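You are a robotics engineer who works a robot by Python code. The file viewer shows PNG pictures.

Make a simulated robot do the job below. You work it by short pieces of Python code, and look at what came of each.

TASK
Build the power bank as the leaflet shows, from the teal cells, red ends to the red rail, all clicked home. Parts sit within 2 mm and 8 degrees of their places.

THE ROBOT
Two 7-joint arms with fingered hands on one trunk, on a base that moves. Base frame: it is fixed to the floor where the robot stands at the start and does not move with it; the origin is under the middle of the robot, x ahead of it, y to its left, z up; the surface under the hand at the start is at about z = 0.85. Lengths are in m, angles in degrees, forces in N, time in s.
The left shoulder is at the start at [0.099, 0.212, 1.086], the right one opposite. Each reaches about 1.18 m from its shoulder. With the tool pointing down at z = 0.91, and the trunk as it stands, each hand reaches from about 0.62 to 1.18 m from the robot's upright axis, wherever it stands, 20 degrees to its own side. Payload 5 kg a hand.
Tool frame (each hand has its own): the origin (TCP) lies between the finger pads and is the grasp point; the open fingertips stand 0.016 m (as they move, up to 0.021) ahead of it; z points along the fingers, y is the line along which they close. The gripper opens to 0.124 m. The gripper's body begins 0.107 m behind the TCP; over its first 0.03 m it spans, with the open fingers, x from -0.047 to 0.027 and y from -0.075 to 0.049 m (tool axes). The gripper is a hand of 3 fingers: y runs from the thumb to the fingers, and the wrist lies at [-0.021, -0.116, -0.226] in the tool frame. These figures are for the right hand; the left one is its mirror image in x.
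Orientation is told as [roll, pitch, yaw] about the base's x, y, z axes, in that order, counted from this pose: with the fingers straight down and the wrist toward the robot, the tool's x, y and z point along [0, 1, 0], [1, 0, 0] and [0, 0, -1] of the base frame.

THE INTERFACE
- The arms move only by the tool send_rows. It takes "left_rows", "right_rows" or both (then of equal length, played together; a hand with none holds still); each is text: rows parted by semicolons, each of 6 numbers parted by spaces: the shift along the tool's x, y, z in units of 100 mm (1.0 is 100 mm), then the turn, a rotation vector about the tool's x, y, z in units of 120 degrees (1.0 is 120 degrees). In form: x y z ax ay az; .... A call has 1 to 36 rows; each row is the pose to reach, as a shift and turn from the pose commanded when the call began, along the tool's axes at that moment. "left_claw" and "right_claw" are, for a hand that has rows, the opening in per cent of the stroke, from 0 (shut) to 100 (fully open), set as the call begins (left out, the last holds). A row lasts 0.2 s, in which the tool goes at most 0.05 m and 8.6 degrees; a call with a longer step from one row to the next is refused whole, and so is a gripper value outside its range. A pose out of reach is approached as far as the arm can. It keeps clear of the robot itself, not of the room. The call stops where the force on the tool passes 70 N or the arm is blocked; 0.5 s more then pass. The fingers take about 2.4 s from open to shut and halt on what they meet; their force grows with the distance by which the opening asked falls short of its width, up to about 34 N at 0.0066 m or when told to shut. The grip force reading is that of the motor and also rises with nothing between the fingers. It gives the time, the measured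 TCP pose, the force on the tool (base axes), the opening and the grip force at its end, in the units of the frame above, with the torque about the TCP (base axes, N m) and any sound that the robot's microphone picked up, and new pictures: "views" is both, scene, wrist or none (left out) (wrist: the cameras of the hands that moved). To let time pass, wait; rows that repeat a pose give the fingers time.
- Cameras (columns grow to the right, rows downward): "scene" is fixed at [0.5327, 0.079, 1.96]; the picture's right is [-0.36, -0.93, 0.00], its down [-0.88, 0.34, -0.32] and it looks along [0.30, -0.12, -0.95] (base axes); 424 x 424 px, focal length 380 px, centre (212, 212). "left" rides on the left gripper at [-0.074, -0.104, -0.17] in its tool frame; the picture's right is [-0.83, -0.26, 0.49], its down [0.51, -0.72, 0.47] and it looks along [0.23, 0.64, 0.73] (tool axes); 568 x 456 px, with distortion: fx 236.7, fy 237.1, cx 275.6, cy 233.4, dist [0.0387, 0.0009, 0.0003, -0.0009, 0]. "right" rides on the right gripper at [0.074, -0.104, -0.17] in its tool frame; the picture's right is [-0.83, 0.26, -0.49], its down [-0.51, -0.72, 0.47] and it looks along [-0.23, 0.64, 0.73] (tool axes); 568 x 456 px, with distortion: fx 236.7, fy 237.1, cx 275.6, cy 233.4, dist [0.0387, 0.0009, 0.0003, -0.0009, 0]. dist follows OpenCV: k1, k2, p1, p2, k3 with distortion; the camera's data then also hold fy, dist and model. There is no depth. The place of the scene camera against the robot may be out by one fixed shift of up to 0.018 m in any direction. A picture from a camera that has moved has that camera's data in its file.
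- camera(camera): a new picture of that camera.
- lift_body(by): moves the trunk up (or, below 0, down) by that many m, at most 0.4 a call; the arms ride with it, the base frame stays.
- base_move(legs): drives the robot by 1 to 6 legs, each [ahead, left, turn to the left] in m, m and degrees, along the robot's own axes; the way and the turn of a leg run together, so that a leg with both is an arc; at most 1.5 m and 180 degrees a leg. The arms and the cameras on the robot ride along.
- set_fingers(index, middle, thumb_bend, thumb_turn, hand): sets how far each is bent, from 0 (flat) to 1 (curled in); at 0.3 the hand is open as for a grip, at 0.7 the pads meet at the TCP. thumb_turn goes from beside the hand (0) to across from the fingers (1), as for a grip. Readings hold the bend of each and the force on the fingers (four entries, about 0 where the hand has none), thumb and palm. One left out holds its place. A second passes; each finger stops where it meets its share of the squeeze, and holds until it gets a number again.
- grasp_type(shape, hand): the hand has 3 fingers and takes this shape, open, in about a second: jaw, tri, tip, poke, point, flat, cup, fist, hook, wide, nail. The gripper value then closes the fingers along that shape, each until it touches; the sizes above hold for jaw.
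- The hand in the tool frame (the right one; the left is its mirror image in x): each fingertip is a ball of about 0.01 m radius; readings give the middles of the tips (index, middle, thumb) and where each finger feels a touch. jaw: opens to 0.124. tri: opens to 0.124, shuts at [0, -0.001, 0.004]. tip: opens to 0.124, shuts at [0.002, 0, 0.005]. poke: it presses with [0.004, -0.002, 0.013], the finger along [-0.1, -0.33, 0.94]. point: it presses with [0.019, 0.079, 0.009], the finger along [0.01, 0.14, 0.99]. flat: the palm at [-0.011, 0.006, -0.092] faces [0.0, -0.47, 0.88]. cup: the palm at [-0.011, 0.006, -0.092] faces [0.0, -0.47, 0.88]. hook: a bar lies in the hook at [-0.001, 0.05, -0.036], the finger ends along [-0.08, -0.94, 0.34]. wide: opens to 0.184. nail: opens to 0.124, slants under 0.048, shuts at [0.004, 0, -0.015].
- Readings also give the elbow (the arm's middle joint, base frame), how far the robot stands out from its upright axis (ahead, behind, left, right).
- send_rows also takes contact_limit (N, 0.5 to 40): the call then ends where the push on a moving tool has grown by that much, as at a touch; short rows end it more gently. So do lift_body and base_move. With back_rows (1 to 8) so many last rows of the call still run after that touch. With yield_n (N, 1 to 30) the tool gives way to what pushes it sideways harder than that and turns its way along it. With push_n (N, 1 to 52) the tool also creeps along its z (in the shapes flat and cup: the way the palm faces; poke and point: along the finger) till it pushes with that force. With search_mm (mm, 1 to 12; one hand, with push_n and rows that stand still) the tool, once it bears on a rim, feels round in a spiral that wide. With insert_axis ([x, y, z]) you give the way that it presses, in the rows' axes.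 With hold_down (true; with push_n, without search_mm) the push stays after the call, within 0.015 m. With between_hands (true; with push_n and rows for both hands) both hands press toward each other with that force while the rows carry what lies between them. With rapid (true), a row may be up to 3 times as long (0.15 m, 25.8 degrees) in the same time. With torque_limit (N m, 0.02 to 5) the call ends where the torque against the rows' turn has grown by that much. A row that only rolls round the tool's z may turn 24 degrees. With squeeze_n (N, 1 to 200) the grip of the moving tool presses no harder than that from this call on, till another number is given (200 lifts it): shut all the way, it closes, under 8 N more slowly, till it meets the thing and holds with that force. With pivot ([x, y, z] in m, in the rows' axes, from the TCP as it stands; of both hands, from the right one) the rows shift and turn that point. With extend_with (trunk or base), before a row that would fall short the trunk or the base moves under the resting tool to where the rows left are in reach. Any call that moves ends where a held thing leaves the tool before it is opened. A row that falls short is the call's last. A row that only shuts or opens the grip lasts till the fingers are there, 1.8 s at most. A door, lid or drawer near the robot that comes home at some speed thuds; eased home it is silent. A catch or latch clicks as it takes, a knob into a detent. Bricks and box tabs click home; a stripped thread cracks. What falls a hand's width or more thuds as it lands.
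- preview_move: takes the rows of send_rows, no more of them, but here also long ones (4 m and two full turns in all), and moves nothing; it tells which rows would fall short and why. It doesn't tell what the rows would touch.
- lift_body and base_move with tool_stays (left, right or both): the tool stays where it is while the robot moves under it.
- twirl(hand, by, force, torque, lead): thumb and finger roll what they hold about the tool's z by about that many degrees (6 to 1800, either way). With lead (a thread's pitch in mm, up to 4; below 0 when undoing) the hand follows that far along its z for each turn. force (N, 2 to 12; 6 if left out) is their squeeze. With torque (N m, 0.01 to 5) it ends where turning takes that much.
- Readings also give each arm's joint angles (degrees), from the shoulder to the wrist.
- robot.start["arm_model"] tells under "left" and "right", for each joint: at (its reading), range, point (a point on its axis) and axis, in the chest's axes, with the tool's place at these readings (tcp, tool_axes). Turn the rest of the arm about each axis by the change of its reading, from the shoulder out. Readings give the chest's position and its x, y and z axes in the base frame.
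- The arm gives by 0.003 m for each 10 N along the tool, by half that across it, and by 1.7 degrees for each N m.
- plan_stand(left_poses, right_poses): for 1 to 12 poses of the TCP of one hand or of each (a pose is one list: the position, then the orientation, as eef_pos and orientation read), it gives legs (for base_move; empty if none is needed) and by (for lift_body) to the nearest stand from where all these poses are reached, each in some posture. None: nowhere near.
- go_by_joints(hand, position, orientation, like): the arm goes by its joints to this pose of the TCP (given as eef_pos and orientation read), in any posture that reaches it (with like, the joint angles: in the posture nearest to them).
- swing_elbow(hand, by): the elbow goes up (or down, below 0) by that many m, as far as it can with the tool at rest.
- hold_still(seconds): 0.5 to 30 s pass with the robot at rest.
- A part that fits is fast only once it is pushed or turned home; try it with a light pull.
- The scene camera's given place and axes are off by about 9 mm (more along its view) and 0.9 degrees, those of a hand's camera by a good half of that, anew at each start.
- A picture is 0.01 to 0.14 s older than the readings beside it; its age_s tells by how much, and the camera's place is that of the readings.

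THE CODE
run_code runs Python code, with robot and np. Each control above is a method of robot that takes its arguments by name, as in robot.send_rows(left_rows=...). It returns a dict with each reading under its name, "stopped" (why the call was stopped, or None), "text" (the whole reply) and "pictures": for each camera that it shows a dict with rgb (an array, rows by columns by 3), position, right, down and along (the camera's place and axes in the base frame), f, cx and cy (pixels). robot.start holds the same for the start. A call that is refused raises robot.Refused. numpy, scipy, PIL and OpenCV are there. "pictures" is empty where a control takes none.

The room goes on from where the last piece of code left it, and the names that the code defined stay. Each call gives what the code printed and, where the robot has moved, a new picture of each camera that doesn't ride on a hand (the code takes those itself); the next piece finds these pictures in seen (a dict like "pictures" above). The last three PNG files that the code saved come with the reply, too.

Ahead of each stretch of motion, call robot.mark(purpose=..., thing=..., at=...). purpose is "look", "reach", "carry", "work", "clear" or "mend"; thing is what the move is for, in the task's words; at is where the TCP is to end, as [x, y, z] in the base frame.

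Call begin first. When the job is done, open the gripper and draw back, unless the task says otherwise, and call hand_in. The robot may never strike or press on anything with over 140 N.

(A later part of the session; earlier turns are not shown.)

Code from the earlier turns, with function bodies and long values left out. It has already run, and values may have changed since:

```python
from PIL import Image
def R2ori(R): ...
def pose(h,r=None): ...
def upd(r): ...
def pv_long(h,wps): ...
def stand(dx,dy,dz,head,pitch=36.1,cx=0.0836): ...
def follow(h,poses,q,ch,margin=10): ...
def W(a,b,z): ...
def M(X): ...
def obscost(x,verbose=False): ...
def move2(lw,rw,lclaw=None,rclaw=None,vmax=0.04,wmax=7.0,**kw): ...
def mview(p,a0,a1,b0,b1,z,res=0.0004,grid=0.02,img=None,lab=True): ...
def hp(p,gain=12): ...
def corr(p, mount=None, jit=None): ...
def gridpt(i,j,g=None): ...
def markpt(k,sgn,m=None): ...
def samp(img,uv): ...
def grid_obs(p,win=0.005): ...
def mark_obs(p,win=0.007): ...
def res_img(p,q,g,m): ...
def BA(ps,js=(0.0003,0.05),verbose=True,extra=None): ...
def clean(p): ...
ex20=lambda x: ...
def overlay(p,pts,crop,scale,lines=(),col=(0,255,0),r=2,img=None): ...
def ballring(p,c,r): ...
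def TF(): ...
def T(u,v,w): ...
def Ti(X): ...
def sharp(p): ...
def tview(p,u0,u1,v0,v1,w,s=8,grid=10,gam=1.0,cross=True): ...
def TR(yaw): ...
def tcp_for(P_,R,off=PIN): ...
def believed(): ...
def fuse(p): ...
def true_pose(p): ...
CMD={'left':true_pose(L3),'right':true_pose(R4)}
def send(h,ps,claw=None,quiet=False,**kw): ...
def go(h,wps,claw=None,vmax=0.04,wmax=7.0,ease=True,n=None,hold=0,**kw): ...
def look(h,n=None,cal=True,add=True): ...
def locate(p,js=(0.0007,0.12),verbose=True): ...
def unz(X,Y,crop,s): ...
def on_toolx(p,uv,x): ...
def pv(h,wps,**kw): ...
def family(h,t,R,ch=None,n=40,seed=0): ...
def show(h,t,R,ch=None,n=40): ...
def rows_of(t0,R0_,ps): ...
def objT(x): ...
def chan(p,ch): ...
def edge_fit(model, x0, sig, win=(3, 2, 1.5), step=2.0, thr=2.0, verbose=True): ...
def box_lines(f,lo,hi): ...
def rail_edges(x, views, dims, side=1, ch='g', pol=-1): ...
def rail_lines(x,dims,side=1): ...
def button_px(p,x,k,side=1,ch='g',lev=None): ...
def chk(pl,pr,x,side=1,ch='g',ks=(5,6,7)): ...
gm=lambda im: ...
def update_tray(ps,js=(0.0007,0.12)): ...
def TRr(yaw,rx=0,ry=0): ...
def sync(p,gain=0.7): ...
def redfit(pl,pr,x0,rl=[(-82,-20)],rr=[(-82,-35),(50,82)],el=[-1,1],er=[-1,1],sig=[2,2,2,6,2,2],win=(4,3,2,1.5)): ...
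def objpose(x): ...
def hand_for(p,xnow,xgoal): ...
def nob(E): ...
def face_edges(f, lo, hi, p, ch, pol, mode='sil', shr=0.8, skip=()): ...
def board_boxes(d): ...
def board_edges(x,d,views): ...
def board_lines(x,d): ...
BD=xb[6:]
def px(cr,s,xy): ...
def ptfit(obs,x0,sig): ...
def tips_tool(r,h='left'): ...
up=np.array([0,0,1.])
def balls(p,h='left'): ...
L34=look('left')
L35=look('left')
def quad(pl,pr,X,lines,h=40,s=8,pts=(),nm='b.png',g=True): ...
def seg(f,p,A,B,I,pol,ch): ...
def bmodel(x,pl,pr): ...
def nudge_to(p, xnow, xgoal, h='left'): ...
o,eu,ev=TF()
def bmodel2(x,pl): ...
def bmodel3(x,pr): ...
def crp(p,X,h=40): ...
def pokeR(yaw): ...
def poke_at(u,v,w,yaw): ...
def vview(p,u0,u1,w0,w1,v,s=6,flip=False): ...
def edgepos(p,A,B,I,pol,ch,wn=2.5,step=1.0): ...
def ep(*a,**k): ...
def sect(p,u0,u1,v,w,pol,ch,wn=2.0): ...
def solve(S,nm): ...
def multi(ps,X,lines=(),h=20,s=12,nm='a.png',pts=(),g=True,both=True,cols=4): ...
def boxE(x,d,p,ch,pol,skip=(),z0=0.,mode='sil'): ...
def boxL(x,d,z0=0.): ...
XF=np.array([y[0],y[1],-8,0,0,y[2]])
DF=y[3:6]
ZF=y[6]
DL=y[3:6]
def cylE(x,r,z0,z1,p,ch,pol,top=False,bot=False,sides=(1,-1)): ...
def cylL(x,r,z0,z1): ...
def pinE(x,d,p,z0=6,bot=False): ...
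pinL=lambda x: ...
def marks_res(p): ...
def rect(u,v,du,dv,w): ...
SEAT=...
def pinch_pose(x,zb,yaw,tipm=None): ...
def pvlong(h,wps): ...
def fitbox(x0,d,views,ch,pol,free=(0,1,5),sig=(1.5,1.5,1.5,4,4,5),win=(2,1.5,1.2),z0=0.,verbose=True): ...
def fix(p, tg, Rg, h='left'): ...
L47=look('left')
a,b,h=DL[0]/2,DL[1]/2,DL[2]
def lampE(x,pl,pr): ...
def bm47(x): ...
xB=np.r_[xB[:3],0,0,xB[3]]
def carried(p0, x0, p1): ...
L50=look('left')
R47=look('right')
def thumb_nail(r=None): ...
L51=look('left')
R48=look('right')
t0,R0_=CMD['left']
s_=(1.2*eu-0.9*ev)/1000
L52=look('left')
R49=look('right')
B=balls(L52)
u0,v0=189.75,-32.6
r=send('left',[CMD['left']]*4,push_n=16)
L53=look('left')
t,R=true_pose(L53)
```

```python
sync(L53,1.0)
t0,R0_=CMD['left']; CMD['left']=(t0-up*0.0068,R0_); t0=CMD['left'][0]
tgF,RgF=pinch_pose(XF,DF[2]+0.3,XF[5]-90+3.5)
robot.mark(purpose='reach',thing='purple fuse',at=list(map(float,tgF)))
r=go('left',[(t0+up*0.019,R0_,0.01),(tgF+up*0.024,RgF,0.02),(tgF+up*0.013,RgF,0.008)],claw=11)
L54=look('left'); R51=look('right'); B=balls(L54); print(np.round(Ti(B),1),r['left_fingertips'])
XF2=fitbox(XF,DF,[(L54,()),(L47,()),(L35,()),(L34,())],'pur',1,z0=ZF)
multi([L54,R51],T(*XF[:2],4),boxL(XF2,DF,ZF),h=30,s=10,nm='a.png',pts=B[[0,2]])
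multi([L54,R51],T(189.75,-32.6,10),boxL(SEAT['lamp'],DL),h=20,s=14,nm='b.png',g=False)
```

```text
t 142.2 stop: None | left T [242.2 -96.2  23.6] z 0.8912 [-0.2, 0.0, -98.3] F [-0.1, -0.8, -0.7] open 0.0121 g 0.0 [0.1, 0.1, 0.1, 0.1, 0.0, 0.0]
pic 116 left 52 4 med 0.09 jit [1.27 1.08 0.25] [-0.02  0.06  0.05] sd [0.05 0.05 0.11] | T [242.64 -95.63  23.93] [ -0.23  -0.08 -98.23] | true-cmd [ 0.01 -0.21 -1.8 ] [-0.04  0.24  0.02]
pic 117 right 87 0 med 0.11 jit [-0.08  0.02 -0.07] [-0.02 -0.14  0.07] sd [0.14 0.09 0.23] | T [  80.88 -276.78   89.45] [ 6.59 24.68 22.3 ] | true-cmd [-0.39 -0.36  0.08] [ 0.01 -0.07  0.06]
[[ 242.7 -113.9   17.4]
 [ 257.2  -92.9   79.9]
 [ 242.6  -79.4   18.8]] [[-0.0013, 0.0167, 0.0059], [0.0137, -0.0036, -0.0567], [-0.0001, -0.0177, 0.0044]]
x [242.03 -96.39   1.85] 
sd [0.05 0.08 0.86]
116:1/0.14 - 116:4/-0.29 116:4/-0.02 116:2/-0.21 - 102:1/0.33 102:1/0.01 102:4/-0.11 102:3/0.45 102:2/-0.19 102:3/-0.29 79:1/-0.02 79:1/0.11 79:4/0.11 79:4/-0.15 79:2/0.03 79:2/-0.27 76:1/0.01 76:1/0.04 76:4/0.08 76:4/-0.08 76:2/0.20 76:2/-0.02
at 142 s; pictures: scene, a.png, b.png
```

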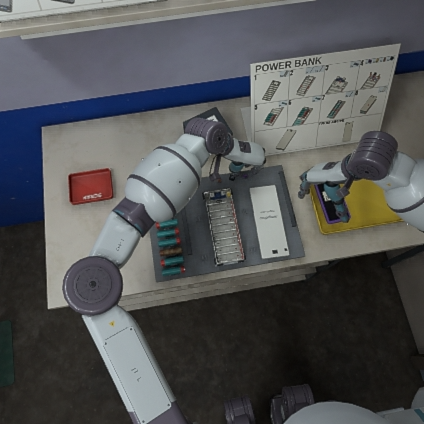

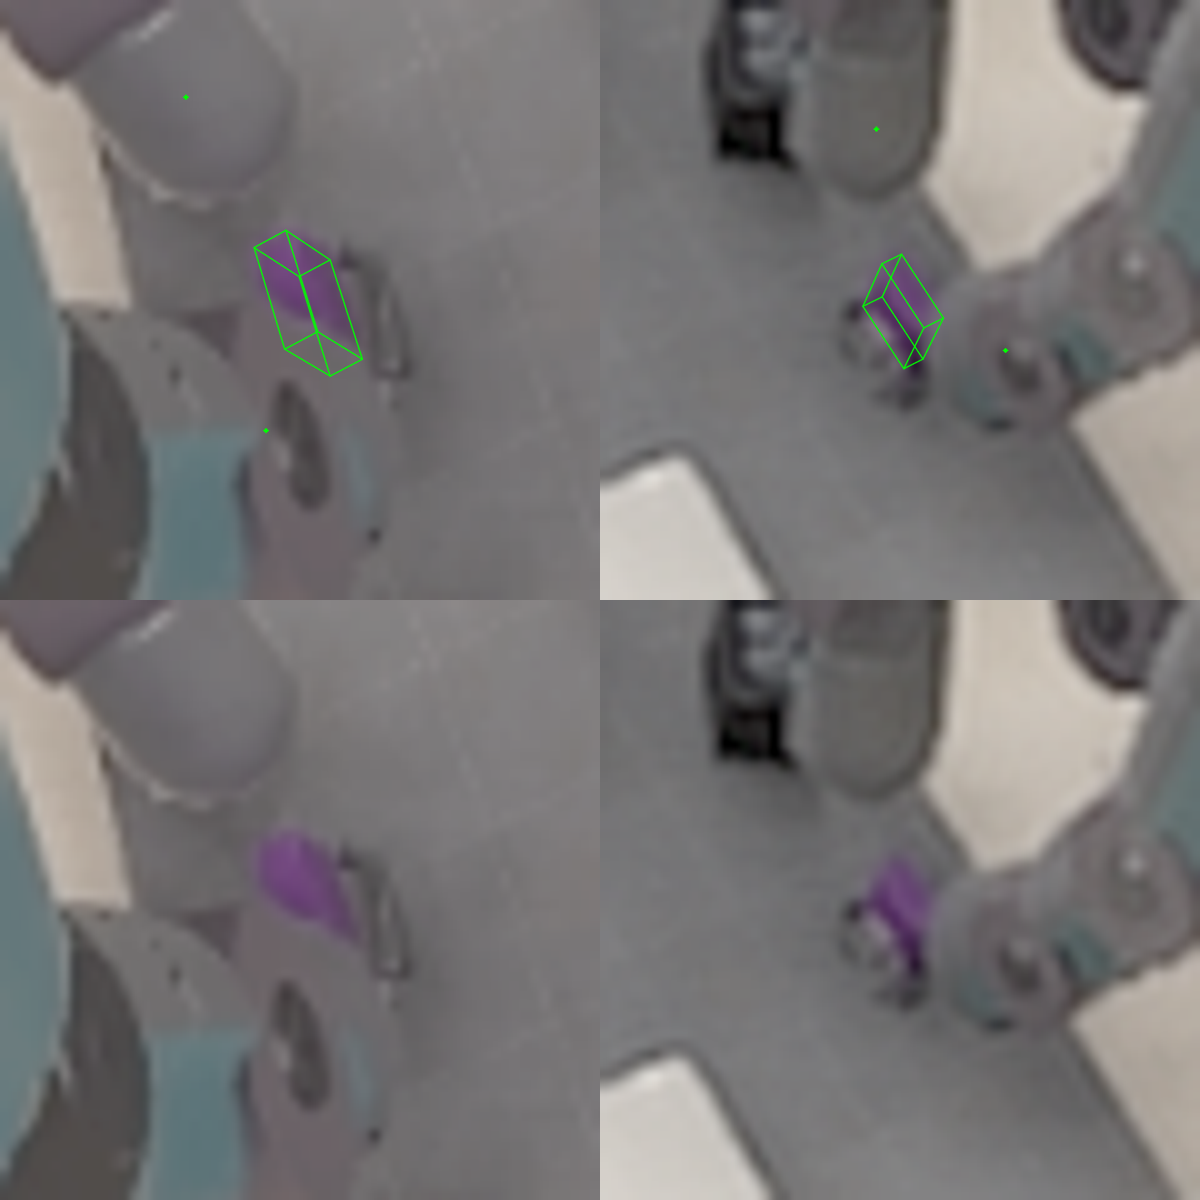

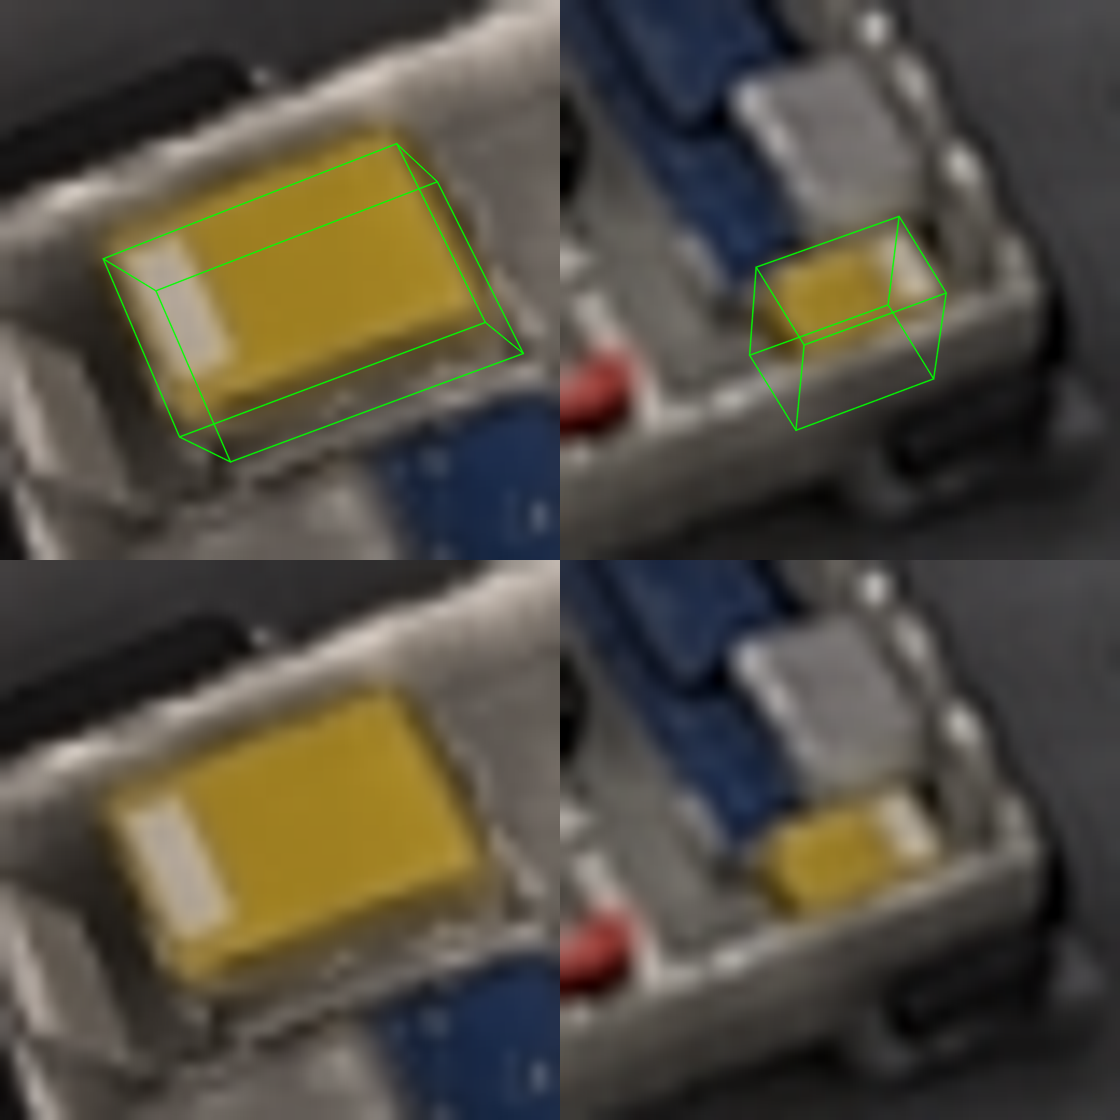

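```python
XF2[5]=0.3
TIPM=np.array([-0.3,1.0,5.4])/1000
tgF,RgF=pinch_pose(XF2,DF[2]+0.2,XF2[5]-90+3.0)
tc,Rc=fix(L54,tgF,RgF)
r=go('left',[(tc+up*0.006,Rc,0.004),(tc,Rc,0.003)],contact_limit=2.5)
L55=look('left'); B=balls(L55); e=Ti(true_pose(L55)[0])-Ti(tgF); print(np.round(Ti(B),1),np.round(e,2))
```

```text
t 143.4 stop: None | left T [242.8 -95.6  12.3] z 0.8799 [-0.3, 0.0, -97.4] F [0.7, -0.1, 0.2] open 0.0121 g 0.1 [0.0, 0.0, 0.1, 0.0, 0.0, 0.0]
pic 118 left 48 3 med 0.08 jit [0.84 1.64 0.52] [ 0.01 -0.04  0.04] sd [0.04 0.05 0.11] | T [243.19 -93.89  12.55] [ -0.24  -0.04 -97.4 ] | true-cmd [ 0.93  1.27 -2.43] [-0.06  0.48 -0.26]
[[ 243.5 -112.1    6. ]
 [ 257.7  -91.    68.5]
 [ 242.9  -77.7    7.4]] [ 0.92  1.48 -0.63]
at 143 s; pictures: scene
```

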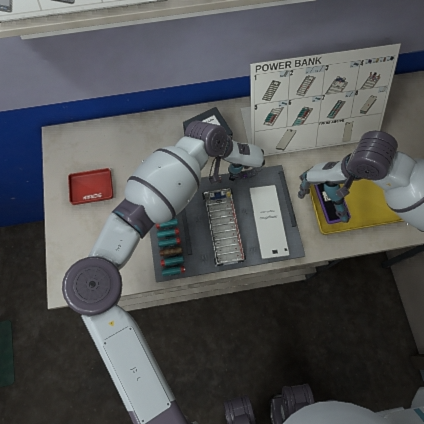

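```python
def settle(tg,Rg,p,tol=(0.6,0.8,0.8),tries=2,gain=0.8,**kw):
    for i in range(tries):
        e=Ti(true_pose(p)[0])-Ti(tg)
        if np.all(np.abs(e)<=tol): break
        t,R=true_pose(p); t0,R0_=CMD['left']
        go('left',[(t0+gain*(tg-t),R0_,0.002)],n=1,quiet=True,**kw); p=look('left')
    e=Ti(true_pose(p)[0])-Ti(tg); print('err',np.round(e,2)); return p,bool(np.all(np.abs(e)<=tol))
L56,ok=settle(tgF,RgF,L55)
if ok:
    r=send('left',[CMD['left']],claw=0,squeeze_n=5); print(r['left_fingertips'])
    L57=look('left'); R52=look('right'); B=balls(L57)
    multi([L57,R52],T(*XF[:2],4),boxL(XF2,DF,ZF),h=20,s=15,nm='a.png',pts=B[[0,2]])
```

```text
pic 119 left 47 3 med 0.08 jit [0.09 0.07 0.71] [-0.06  0.02  0.04] sd [0.04 0.05 0.11] | T [242.9  -94.98  12.71] [ -0.24  -0.04 -97.42] | true-cmd [ 1.37  1.37 -2.77] [-0.06  0.48 -0.28]
pic 120 left 44 3 med 0.08 jit [1.02 0.91 0.68] [ 0.02 -0.02  0.02] sd [0.05 0.06 0.12] | T [241.73 -94.89  13.83] [ -0.2   -0.05 -97.43] | true-cmd [ 0.71  1.77 -2.02] [-0.08  0.44 -0.28]
err [-0.54  0.48  0.65]
t 145.6 stop: None | left T [240.4 -95.7  13.9] z 0.8815 [-0.3, 0.0, -97.4] F [0.6, -0.8, 1.4] open 0.005 g 5.2 [6.0, 0.1, 0.0, 0.0, 6.1, 0.0]
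   > left_mean force: [0.24, -0.31, 0.6]
   > left_touch: [[-0.0022, 0.0047, 0.0055], -, [-0.0012, -0.0064, 0.0061]]
   > right_mean force: [0.05, 0.07, -0.13]
[[-0.003, 0.0114, 0.0066], [0.0132, -0.0055, -0.0631], [-0.0011, -0.0148, 0.0039]]
pic 121 left 45 3 med 0.06 jit [1.04 0.91 0.65] [ 0.02 -0.01  0.02] sd [0.04 0.06 0.12] | T [241.68 -95.1   13.84] [ -0.21  -0.05 -97.42] | true-cmd [ 0.66  1.57 -2.02] [-0.07  0.46 -0.27]
pic 122 right 76 0 med 0.12 jit [-0.12 -0.12 -0.3 ] [ 0.01 -0.12  0.05] sd [0.14 0.09 0.25] | T [  81.11 -276.77   89.28] [ 6.62 24.68 22.3 ] | true-cmd [-0.16 -0.35 -0.1 ] [ 0.04 -0.05  0.04]
at 146 s; pictures: scene, a.png
```

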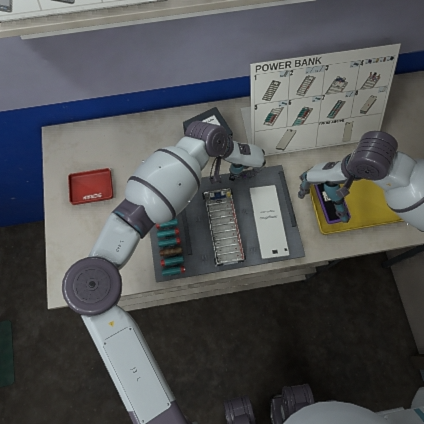

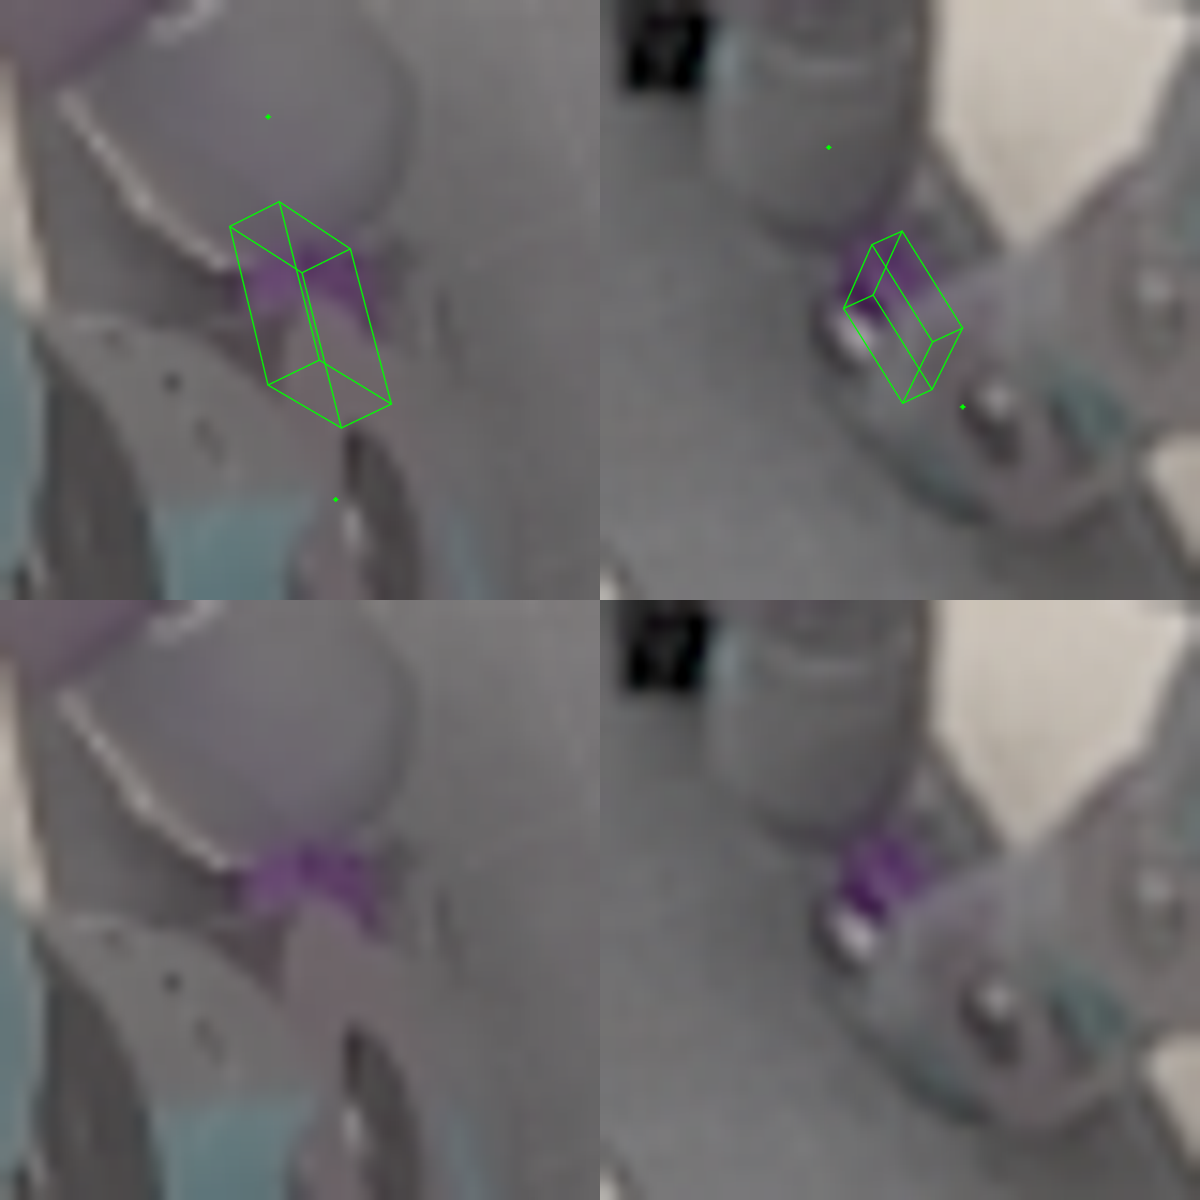

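```python
xg=SEAT['fuse']+[0,0,9,0,0,0]
tg,Rg=hand_for(L57,XF2,xg); print(np.round(Ti(tg),1),np.round(R2ori(Rg),1))
sync(L57,0.8)
t0,R0_=CMD['left']
robot.mark(purpose='carry',thing='purple fuse',at=list(map(float,tg-up*0.009)))
r=go('left',[(t0+up*0.010,R0_,0.005),(t0+up*0.028,R0_,0.012),(tg+up*0.012,Rg,0.025),(tg,Rg,0.006)]); print(r['left_fingertips'])
L58=look('left'); R53=look('right'); B=balls(L58); xc=carried(L57,XF2,L58); print(np.round(Ti(B),1),np.round(xc,2))
multi([L57,L58,R52,R53],T(*xg[:2],18),boxL(xc,DF,ZF)+boxL(xc,DF),h=20,s=10,nm='a.png')
multi([L58,R53],T(*xg[:2],15),boxL(xc,DF,ZF)+boxL(xc,DF),h=20,s=15,nm='a.png')
```

```text
[173.2   0.9  30.8] [ -0.2  -0.1 -97.7]
t 148.3 stop: None | left T [172.   -1.   29.6] z 0.8972 [-0.3, 0.0, -97.5] F [-0.3, -0.6, -0.3] open 0.0053 g 5.5 [5.3, 0.1, 0.1, 0.0, 4.8, 0.1]
   > left_touch: [[-0.0019, 0.0047, 0.0076], -, [-0.0005, -0.0068, 0.0074]]
[[-0.003, 0.0114, 0.0066], [0.0118, -0.0047, -0.0686], [-0.0011, -0.0148, 0.0039]]
pic 123 left 64 7 med 0.09 jit [0.61 1.02 0.63] [-0.06 -0.02 -0.01] sd [0.05 0.05 0.1 ] | T [172.1    0.2   29.42] [ -0.16  -0.08 -97.46] | true-cmd [-1.06 -0.69 -1.41] [-0.04 -0.05  0.25]
pic 124 right 80 0 med 0.12 jit [ 0.05 -0.15 -0.04] [-0.02 -0.06  0.05] sd [0.16 0.09 0.26] | T [  81.45 -276.65   89.48] [ 6.62 24.76 22.28] | true-cmd [ 0.19 -0.23  0.11] [0.01 0.01 0.03]
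[[170.5 -12.8  22.1]
 [184.6   4.2  97.3]
 [171.   13.5  24.8]] [172.46  -1.1    7.59  -0.03  -0.06   0.25]
at 148 s; pictures: scene, a.png
```

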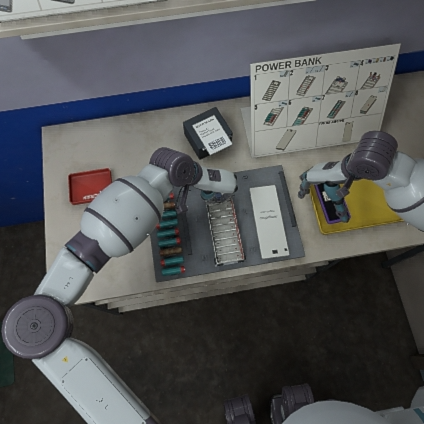

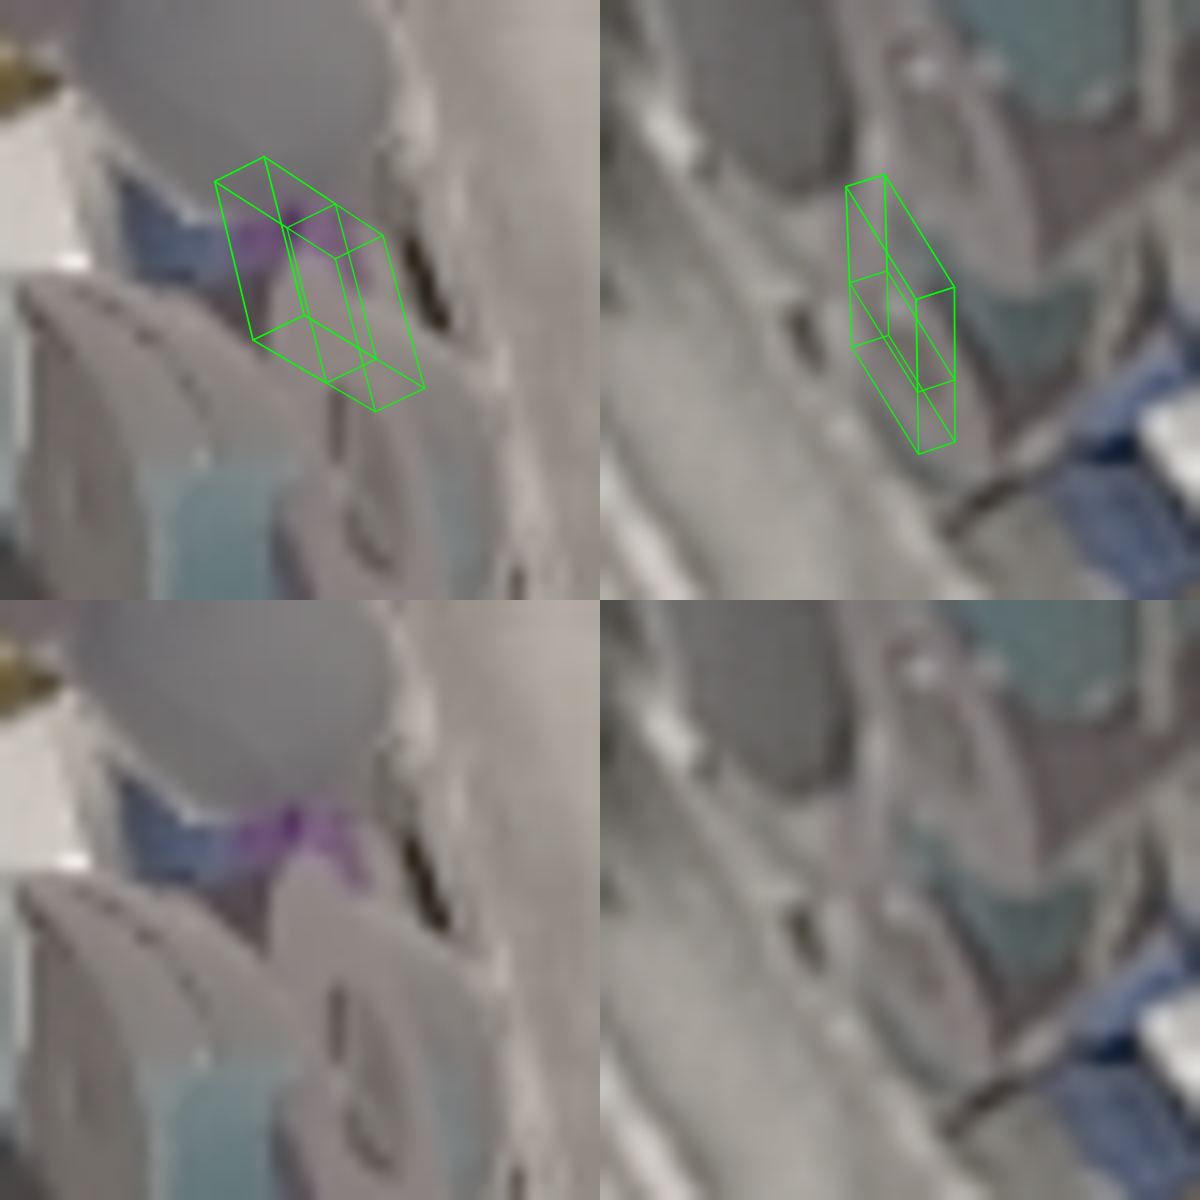

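```python
for p,x in ((L54,XF2),(L55,XF2),(L56,XF2),(L57,XF2),(L58,xc)):
    f=objT(x)
    print(p['id'],'top front',ep(p,f((DF[0]/2,-2.5,DF[2])),f((DF[0]/2,0.5,DF[2])),eu,-1,'pur'),'purple low rear',ep(p,f((-DF[0]/2,-4,ZF)),f((-DF[0]/2,-0.5,ZF)),eu,1,'pur'))
Image.fromarray(np.hstack([overlay(corr(p),[],crp(p,true_pose(p)[0]-up*0.014,14),24,[],img=sharp(p)) for p in (L57,L58)])).save('a.png')
```

```text
116 top front 0.12 purple low rear 0.03
118 top front 0.22 purple low rear -0.15
120 top front 0.18 purple low rear -0.1
121 top front -0.04 purple low rear -0.94
123 top front -0.21 purple low rear -1.11
at 148 s; pictures: a.png
```

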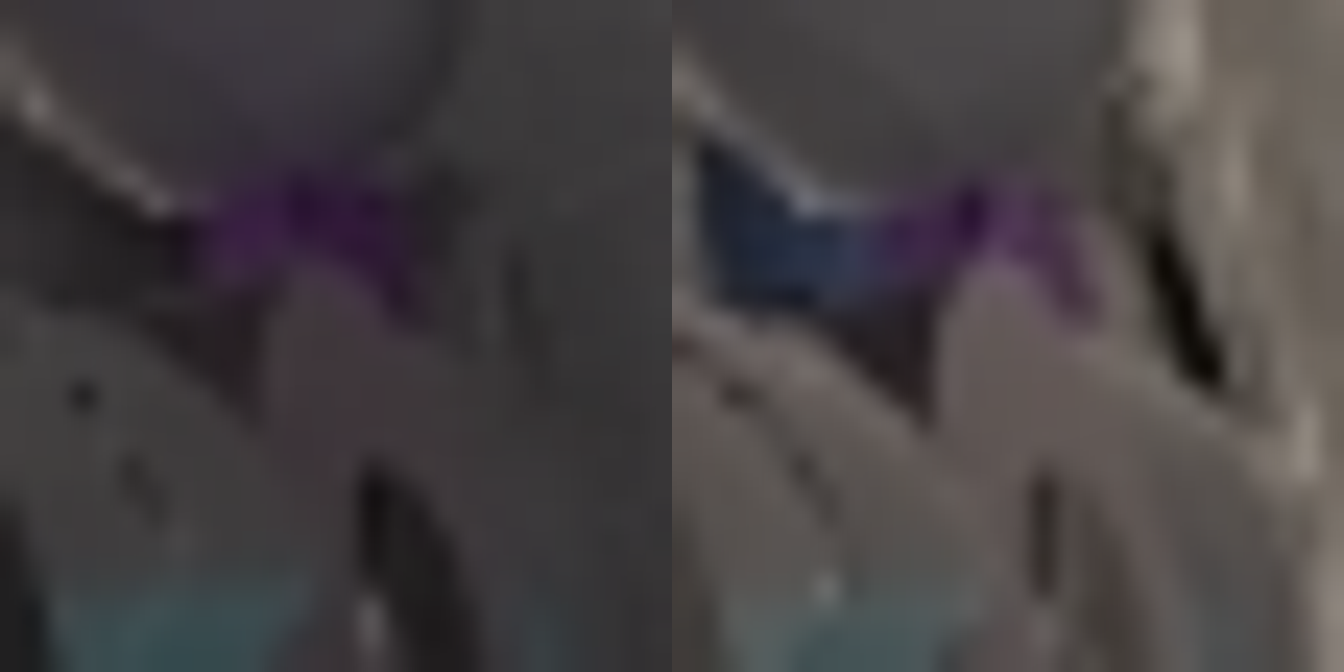

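```python
t,R=true_pose(L58); tgt=t+(1.7*eu+0.3*ev-1.2*up)/1000
L59,ok=settle(tgt,R,L58,tol=(0.5,0.5,1.2),gain=0.9,tries=2)
t0,R0_=CMD['left']
robot.mark(purpose='work',thing='purple fuse',at=list(map(float,tgt-up*0.007)))
r=go('left',[(t0-up*0.010,R0_,0.0012)],contact_limit=3,ease=False)
L60=look('left'); R54=look('right'); print(np.round(carried(L57,XF2,L60),2),r['left_fingertips'])
multi([L60,R54],T(*xg[:2],10),boxL(SEAT['fuse'],DF,ZF),h=20,s=15,nm='a.png')
```

```text
pic 125 left 58 8 med 0.11 jit [-0.45  0.81  1.18] [-0.06 -0.09 -0.04] sd [0.06 0.05 0.11] | T [173.43   0.1   28.62] [ -0.19  -0.06 -97.45] | true-cmd [-1.26 -1.07 -1.13] [-0.01 -0.02  0.27]
err [-0.37 -0.4   0.4 ]
t 151.1 stop: stopped in row 9 (left hand): the force on the tool changed by as much as was asked; the commanded pose now lies on the row's line, as far along as the tool got | left T [174.3  -1.2  22.3] z 0.8899 [-0.3, 0.0, -97.4] F [0.8, 0.2, 0.8] open 0.0054 g 5.1 [6.2, 0.0, 0.0, 0.1, 5.1, 0.0]
   > left_touch: [[-0.0031, 0.0055, 0.0074], -, [-0.0007, -0.0073, 0.0077]]
   > stopped in row 9 (left hand): the force on the tool changed by as much as was asked; the commanded pose now lies on the row's line, as far along as the tool got
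pic 126 left 61 7 med 0.09 jit [0.66 0.6  0.94] [-0.04 -0.09 -0.04] sd [0.05 0.05 0.1 ] | T [174.35  -0.55  22.73] [ -0.17  -0.08 -97.43] | true-cmd [0.05 0.6  0.44] [-0.1  -0.12 -0.03]
pic 127 right 78 0 med 0.12 jit [ 0.02 -0.2  -0.24] [ 0.01 -0.07  0.04] sd [0.17 0.09 0.26] | T [  81.25 -276.82   89.28] [ 6.65 24.74 22.29] | true-cmd [-0.02 -0.4  -0.09] [0.04 0.01 0.03]
[174.71  -1.86   0.9   -0.03  -0.04   0.29] [[-0.003, 0.0114, 0.0066], [0.0118, -0.0047, -0.0686], [0.0, -0.0149, 0.0026]]
at 151 s; pictures: scene, a.png
```

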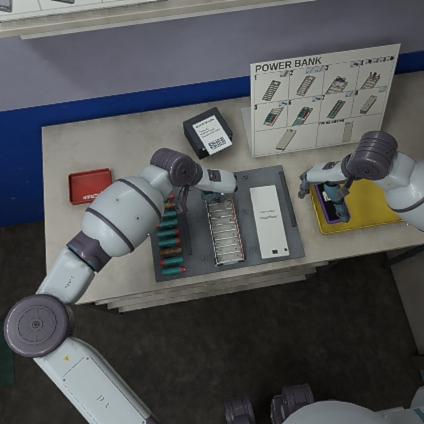

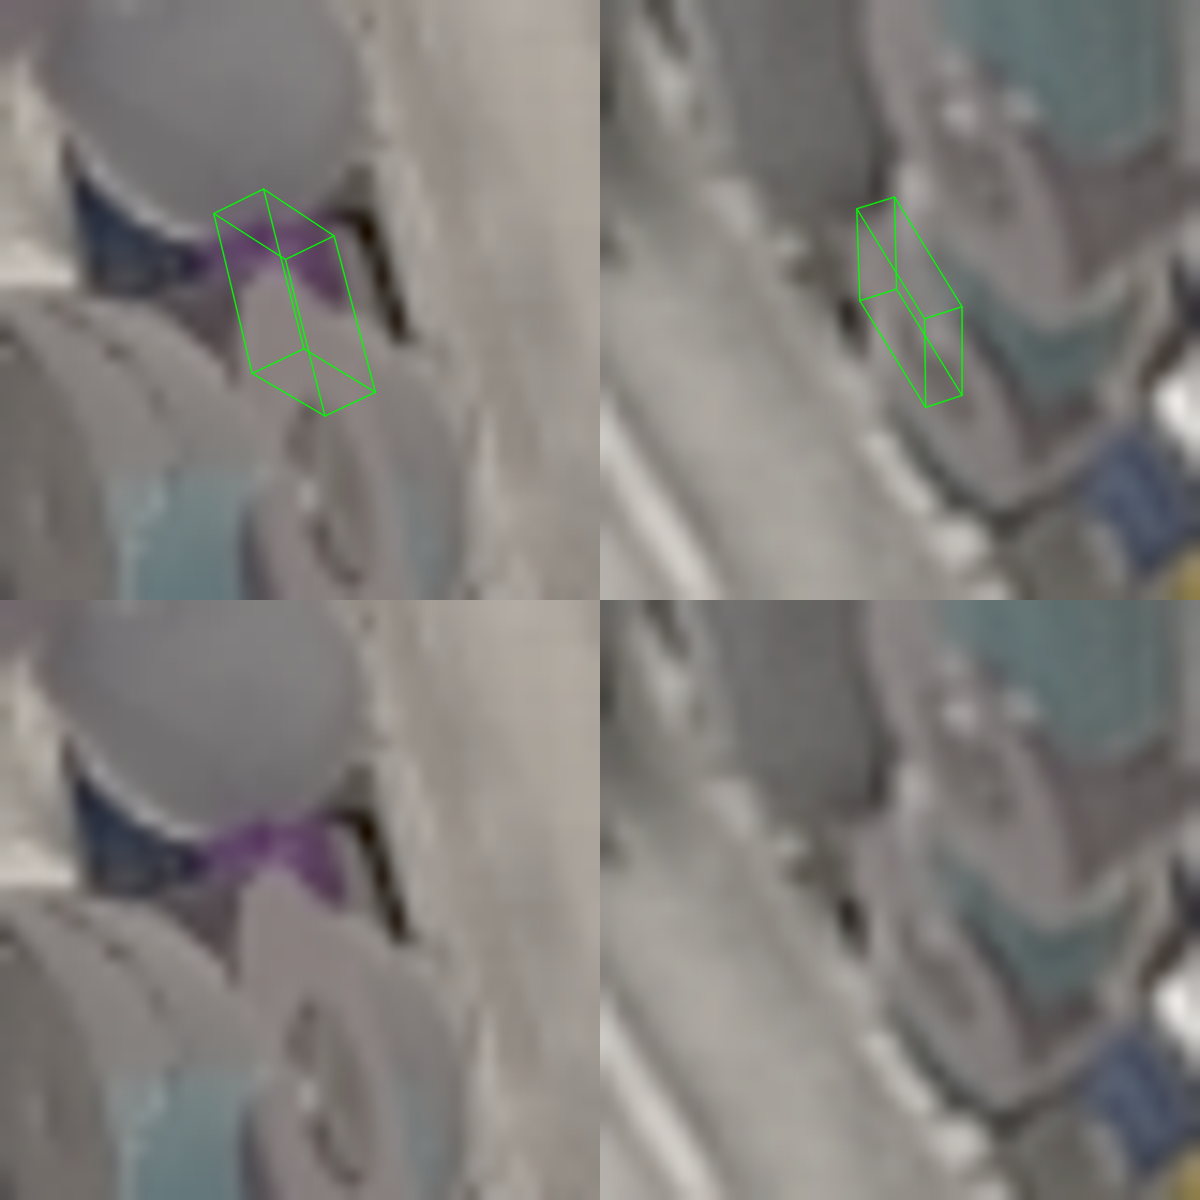

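```python
r=send('left',[CMD['left']]*5,push_n=9,squeeze_n=10)
L61=look('left'); R55=look('right'); print(np.round(carried(L57,XF2,L61),2),r['left_fingertips'])
for p in (L60,L61):
    f=objT(SEAT['fuse'])
    print(p['id'],'top front',ep(p,f((DF[0]/2,-2.5,DF[2])),f((DF[0]/2,0.5,DF[2])),eu,-1,'pur'),'purple low rear',ep(p,f((-DF[0]/2,-4,ZF)),f((-DF[0]/2,-0.5,ZF)),eu,1,'pur'))
multi([L61,R55],T(*xg[:2],10),boxL(SEAT['fuse'],DF,ZF),h=20,s=15,nm='a.png')
```

```text
t 152.2 stop: None | left T [173.9  -1.   20.9] z 0.8885 [-0.1, -0.2, -97.4] F [1.2, -0.1, 8.2] open 0.0054 g 10.3 [15.4, 0.1, 0.1, 0.0, 11.9, 0.1]
   > left_mean force: [1.82, -0.93, 6.11]
   > left_touch: [[-0.0042, 0.0073, 0.007], -, [-0.0003, -0.0064, 0.0059]]
   > right_mean force: [-0.17, -0.11, -0.21]
pic 128 left 62 7 med 0.10 jit [0.95 0.67 0.95] [-0.03 -0.07  0.07] sd [0.05 0.05 0.09] | T [174.14  -0.96  21.2 ] [ -0.05  -0.23 -97.37] | true-cmd [0.28 0.07 0.31] [-0.03 -0.05  0.03]
pic 129 right 78 0 med 0.11 jit [-0.05 -0.25 -0.18] [ 0.02 -0.1   0.05] sd [0.17 0.09 0.26] | T [  80.78 -276.86   89.6 ] [ 6.63 24.69 22.3 ] | true-cmd [-0.49 -0.44  0.22] [ 0.04 -0.04  0.04]
[174.56  -2.32  -0.63  -0.17  -0.17   0.35] [[-0.003, 0.0114, 0.0066], [0.0119, -0.0018, -0.0708], [0.0, -0.0141, 0.0034]]
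126 top front 1.21 purple low rear -0.02
128 top front 0.63 purple low rear -0.6
at 152 s; pictures: scene, a.png
```

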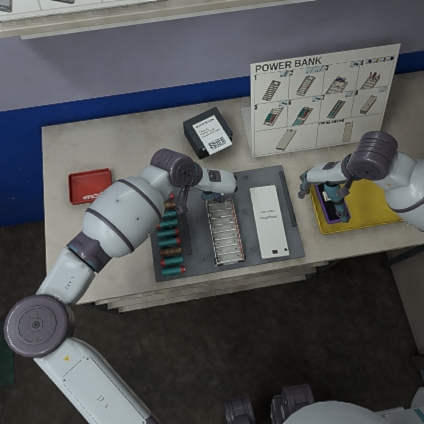

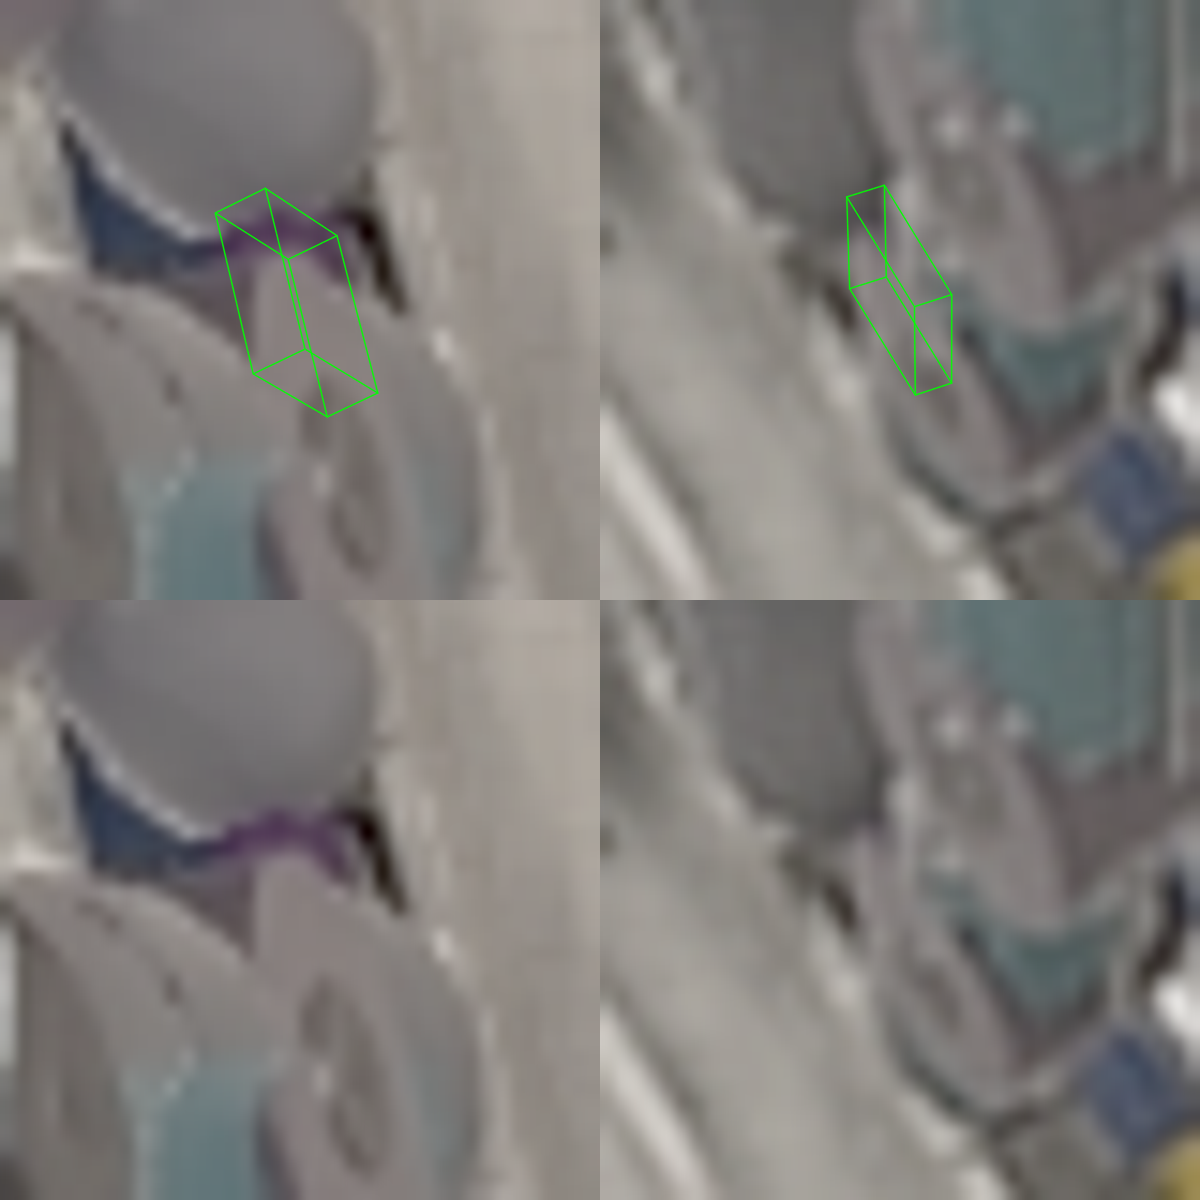

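```python
t0,R0_=CMD['left']
r=send('left',[(t0+up*0.003,R0_),(t0+up*0.0055,R0_),(t0+up*0.0065,R0_),(t0+up*0.0065,R0_)],squeeze_n=6)
CMD['left']=pose('left')
L62=look('left'); R56=look('right'); print(np.round(carried(L57,XF2,L62),2),r['left_fingertips'])
for p in (R53,R55,R56): print(p['id'],'board rear edge height',ep(p,T(181.1,-24,3.2),T(181.1,-15,3.2),up,1,'blue'),'red rail top',[ep(p,T(a_,-35,16.1),T(b_,-35,16.1),up,-1,'red') for a_,b_ in ((-5,30),(120,150))],'lamp',ep(p,T(184,-28.8,10.9),T(192,-28.8,10.9),up,-1,'yel'))
multi([L62,R56],T(*xg[:2],10),boxL(SEAT['fuse'],DF,ZF)+board_lines(xB,BD),h=30,s=10,nm='a.png')
```

```text
t 153.2 stop: None | left T [173.2  -0.6  22.8] z 0.8904 [-0.2, 0.0, -97.3] F [1.2, 0.0, 0.9] open 0.0027 g 6.2 [7.2, 0.1, 0.0, 0.1, 6.2, 0.1]
   > left_touch: [[-0.0034, 0.0057, 0.006], -, [-0.0009, -0.0073, 0.0081]]
pic 130 left 63 7 med 0.08 jit [0.77 1.15 0.67] [-0.08 -0.04 -0.03] sd [0.05 0.05 0.1 ] | T [173.91  -0.32  23.43] [ -0.16  -0.08 -97.42] | true-cmd [0.72 0.32 0.63] [-0.08 -0.03 -0.12]
pic 131 right 79 0 med 0.13 jit [-0.07 -0.23 -0.27] [ 0.   -0.05  0.04] sd [0.17 0.09 0.26] | T [  81.25 -276.76   89.3 ] [ 6.65 24.7  22.29] | true-cmd [-0.02 -0.34 -0.07] [ 0.05 -0.03  0.03]
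[174.27  -1.63   1.59  -0.02  -0.05   0.3 ] [[-0.003, 0.0114, 0.0066], [0.0125, -0.0031, -0.0712], [0.0006, -0.0136, 0.004]]
124 board rear edge height 1.1 red rail top [-1.26, -1.18] lamp -0.93
129 board rear edge height 1.8 red rail top [-1.31, -1.11] lamp -1.06
131 board rear edge height 1.11 red rail top [-1.3, -0.89] lamp -0.58
at 153 s; pictures: scene, a.png
```

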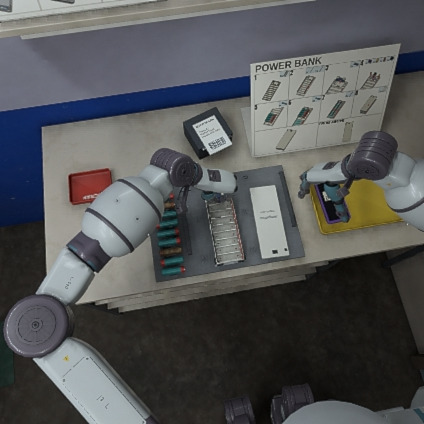

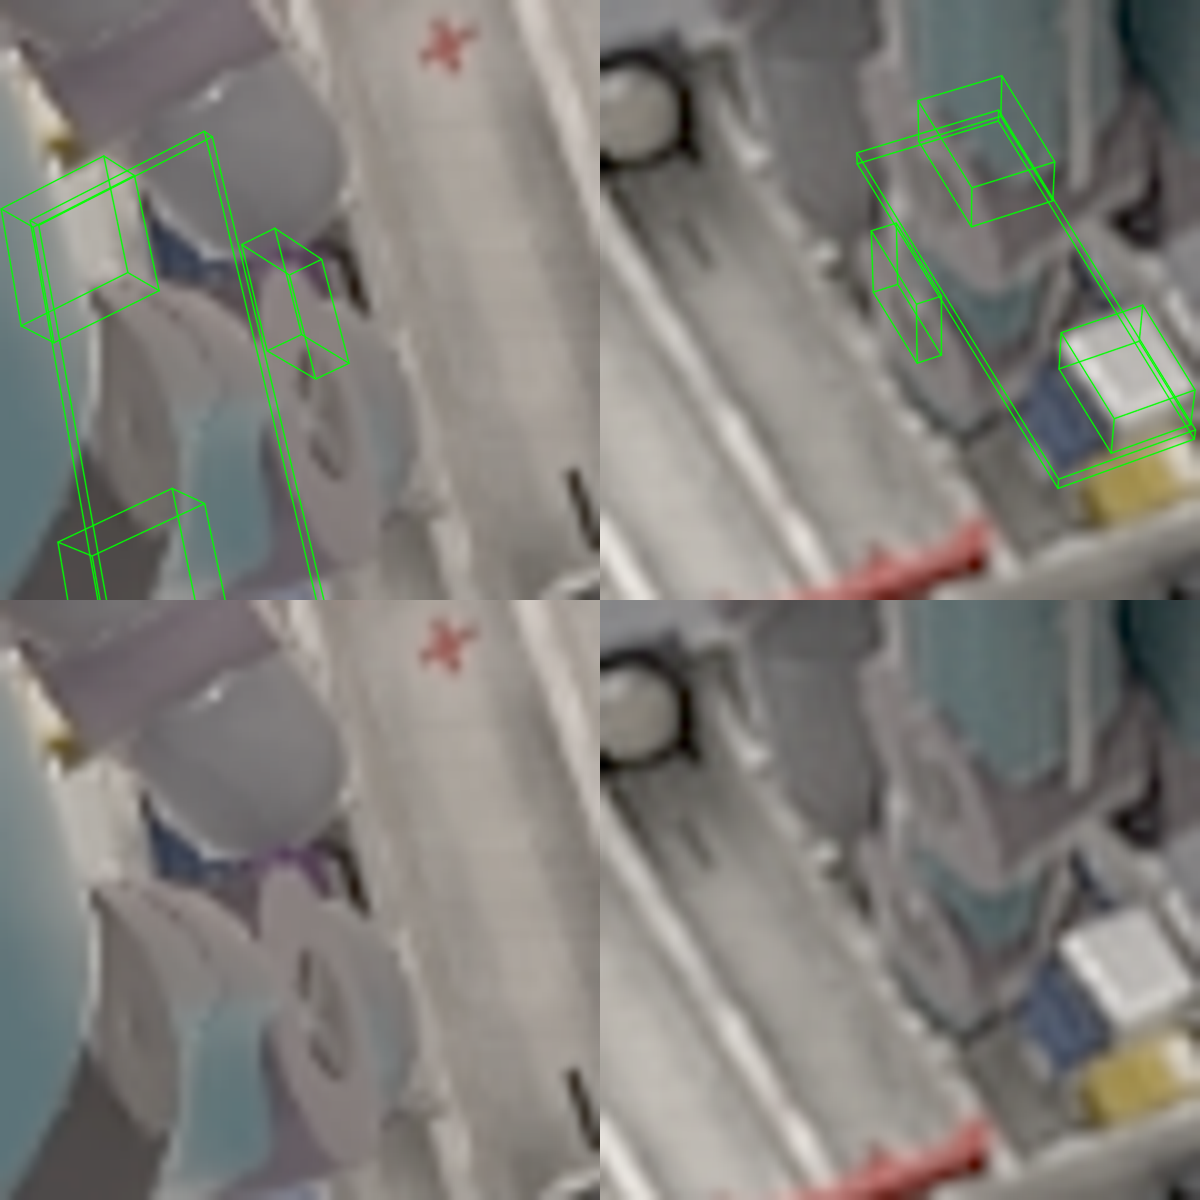

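```python
t0,R0_=CMD['left']
r=send('left',[(t0+up*0.002,R0_),(t0+up*0.004,R0_),(t0+up*0.005,R0_)])
L63=look('left'); R57=look('right'); print(np.round(carried(L57,XF2,L63),2),r['left_fingertips'])
for p in (R56,R57): print(p['id'],'board rear edge height',ep(p,T(181.1,-24,3.2),T(181.1,-15,3.2),up,1,'blue'),'red rail top',[ep(p,T(a_,-35,16.1),T(b_,-35,16.1),up,-1,'red') for a_,b_ in ((-5,30),(120,150))],'lamp',ep(p,T(184,-28.8,10.9),T(192,-28.8,10.9),up,-1,'yel'))
multi([L63,R57],T(*xg[:2],10),boxL(SEAT['fuse'],DF,ZF),h=22,s=14,nm='a.png')
```

```text
t 154.3 stop: None | left T [170.9  -1.3  27.2] z 0.8948 [-0.2, 0.0, -97.3] F [0.3, -0.2, 2.4] open 0.0028 g 4.9 [1.2, 0.0, 0.0, 0.0, 0.8, 0.1]
   > left_touch: [[-0.0038, 0.0021, 0.0108], -, [-0.0007, -0.0028, 0.0099]]
pic 132 left 67 7 med 0.09 jit [1.75 1.11 0.9 ] [-0.05 -0.06 -0.08] sd [0.05 0.05 0.09] | T [172.8   -0.31  27.96] [ -0.14  -0.07 -97.44] | true-cmd [-0.38  0.34  0.16] [-0.08 -0.05 -0.14]
pic 133 right 78 0 med 0.11 jit [-0.02 -0.24 -0.24] [ 0.   -0.05  0.05] sd [0.17 0.09 0.26] | T [  81.27 -276.91   89.28] [ 6.65 24.71 22.3 ] | true-cmd [ 0.01 -0.5  -0.1 ] [ 0.05 -0.02  0.04]
[173.18  -1.61   6.12  -0.02  -0.07   0.28] [[-0.0037, 0.0065, 0.0042], [0.012, -0.0037, -0.0679], [-0.0012, -0.009, 0.0016]]
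131 board rear edge height 1.11 red rail top [-1.3, -0.89] lamp -0.58
133 board rear edge height 0.94 red rail top [-1.24, -0.57] lamp -0.03
at 154 s; pictures: scene, a.png
```

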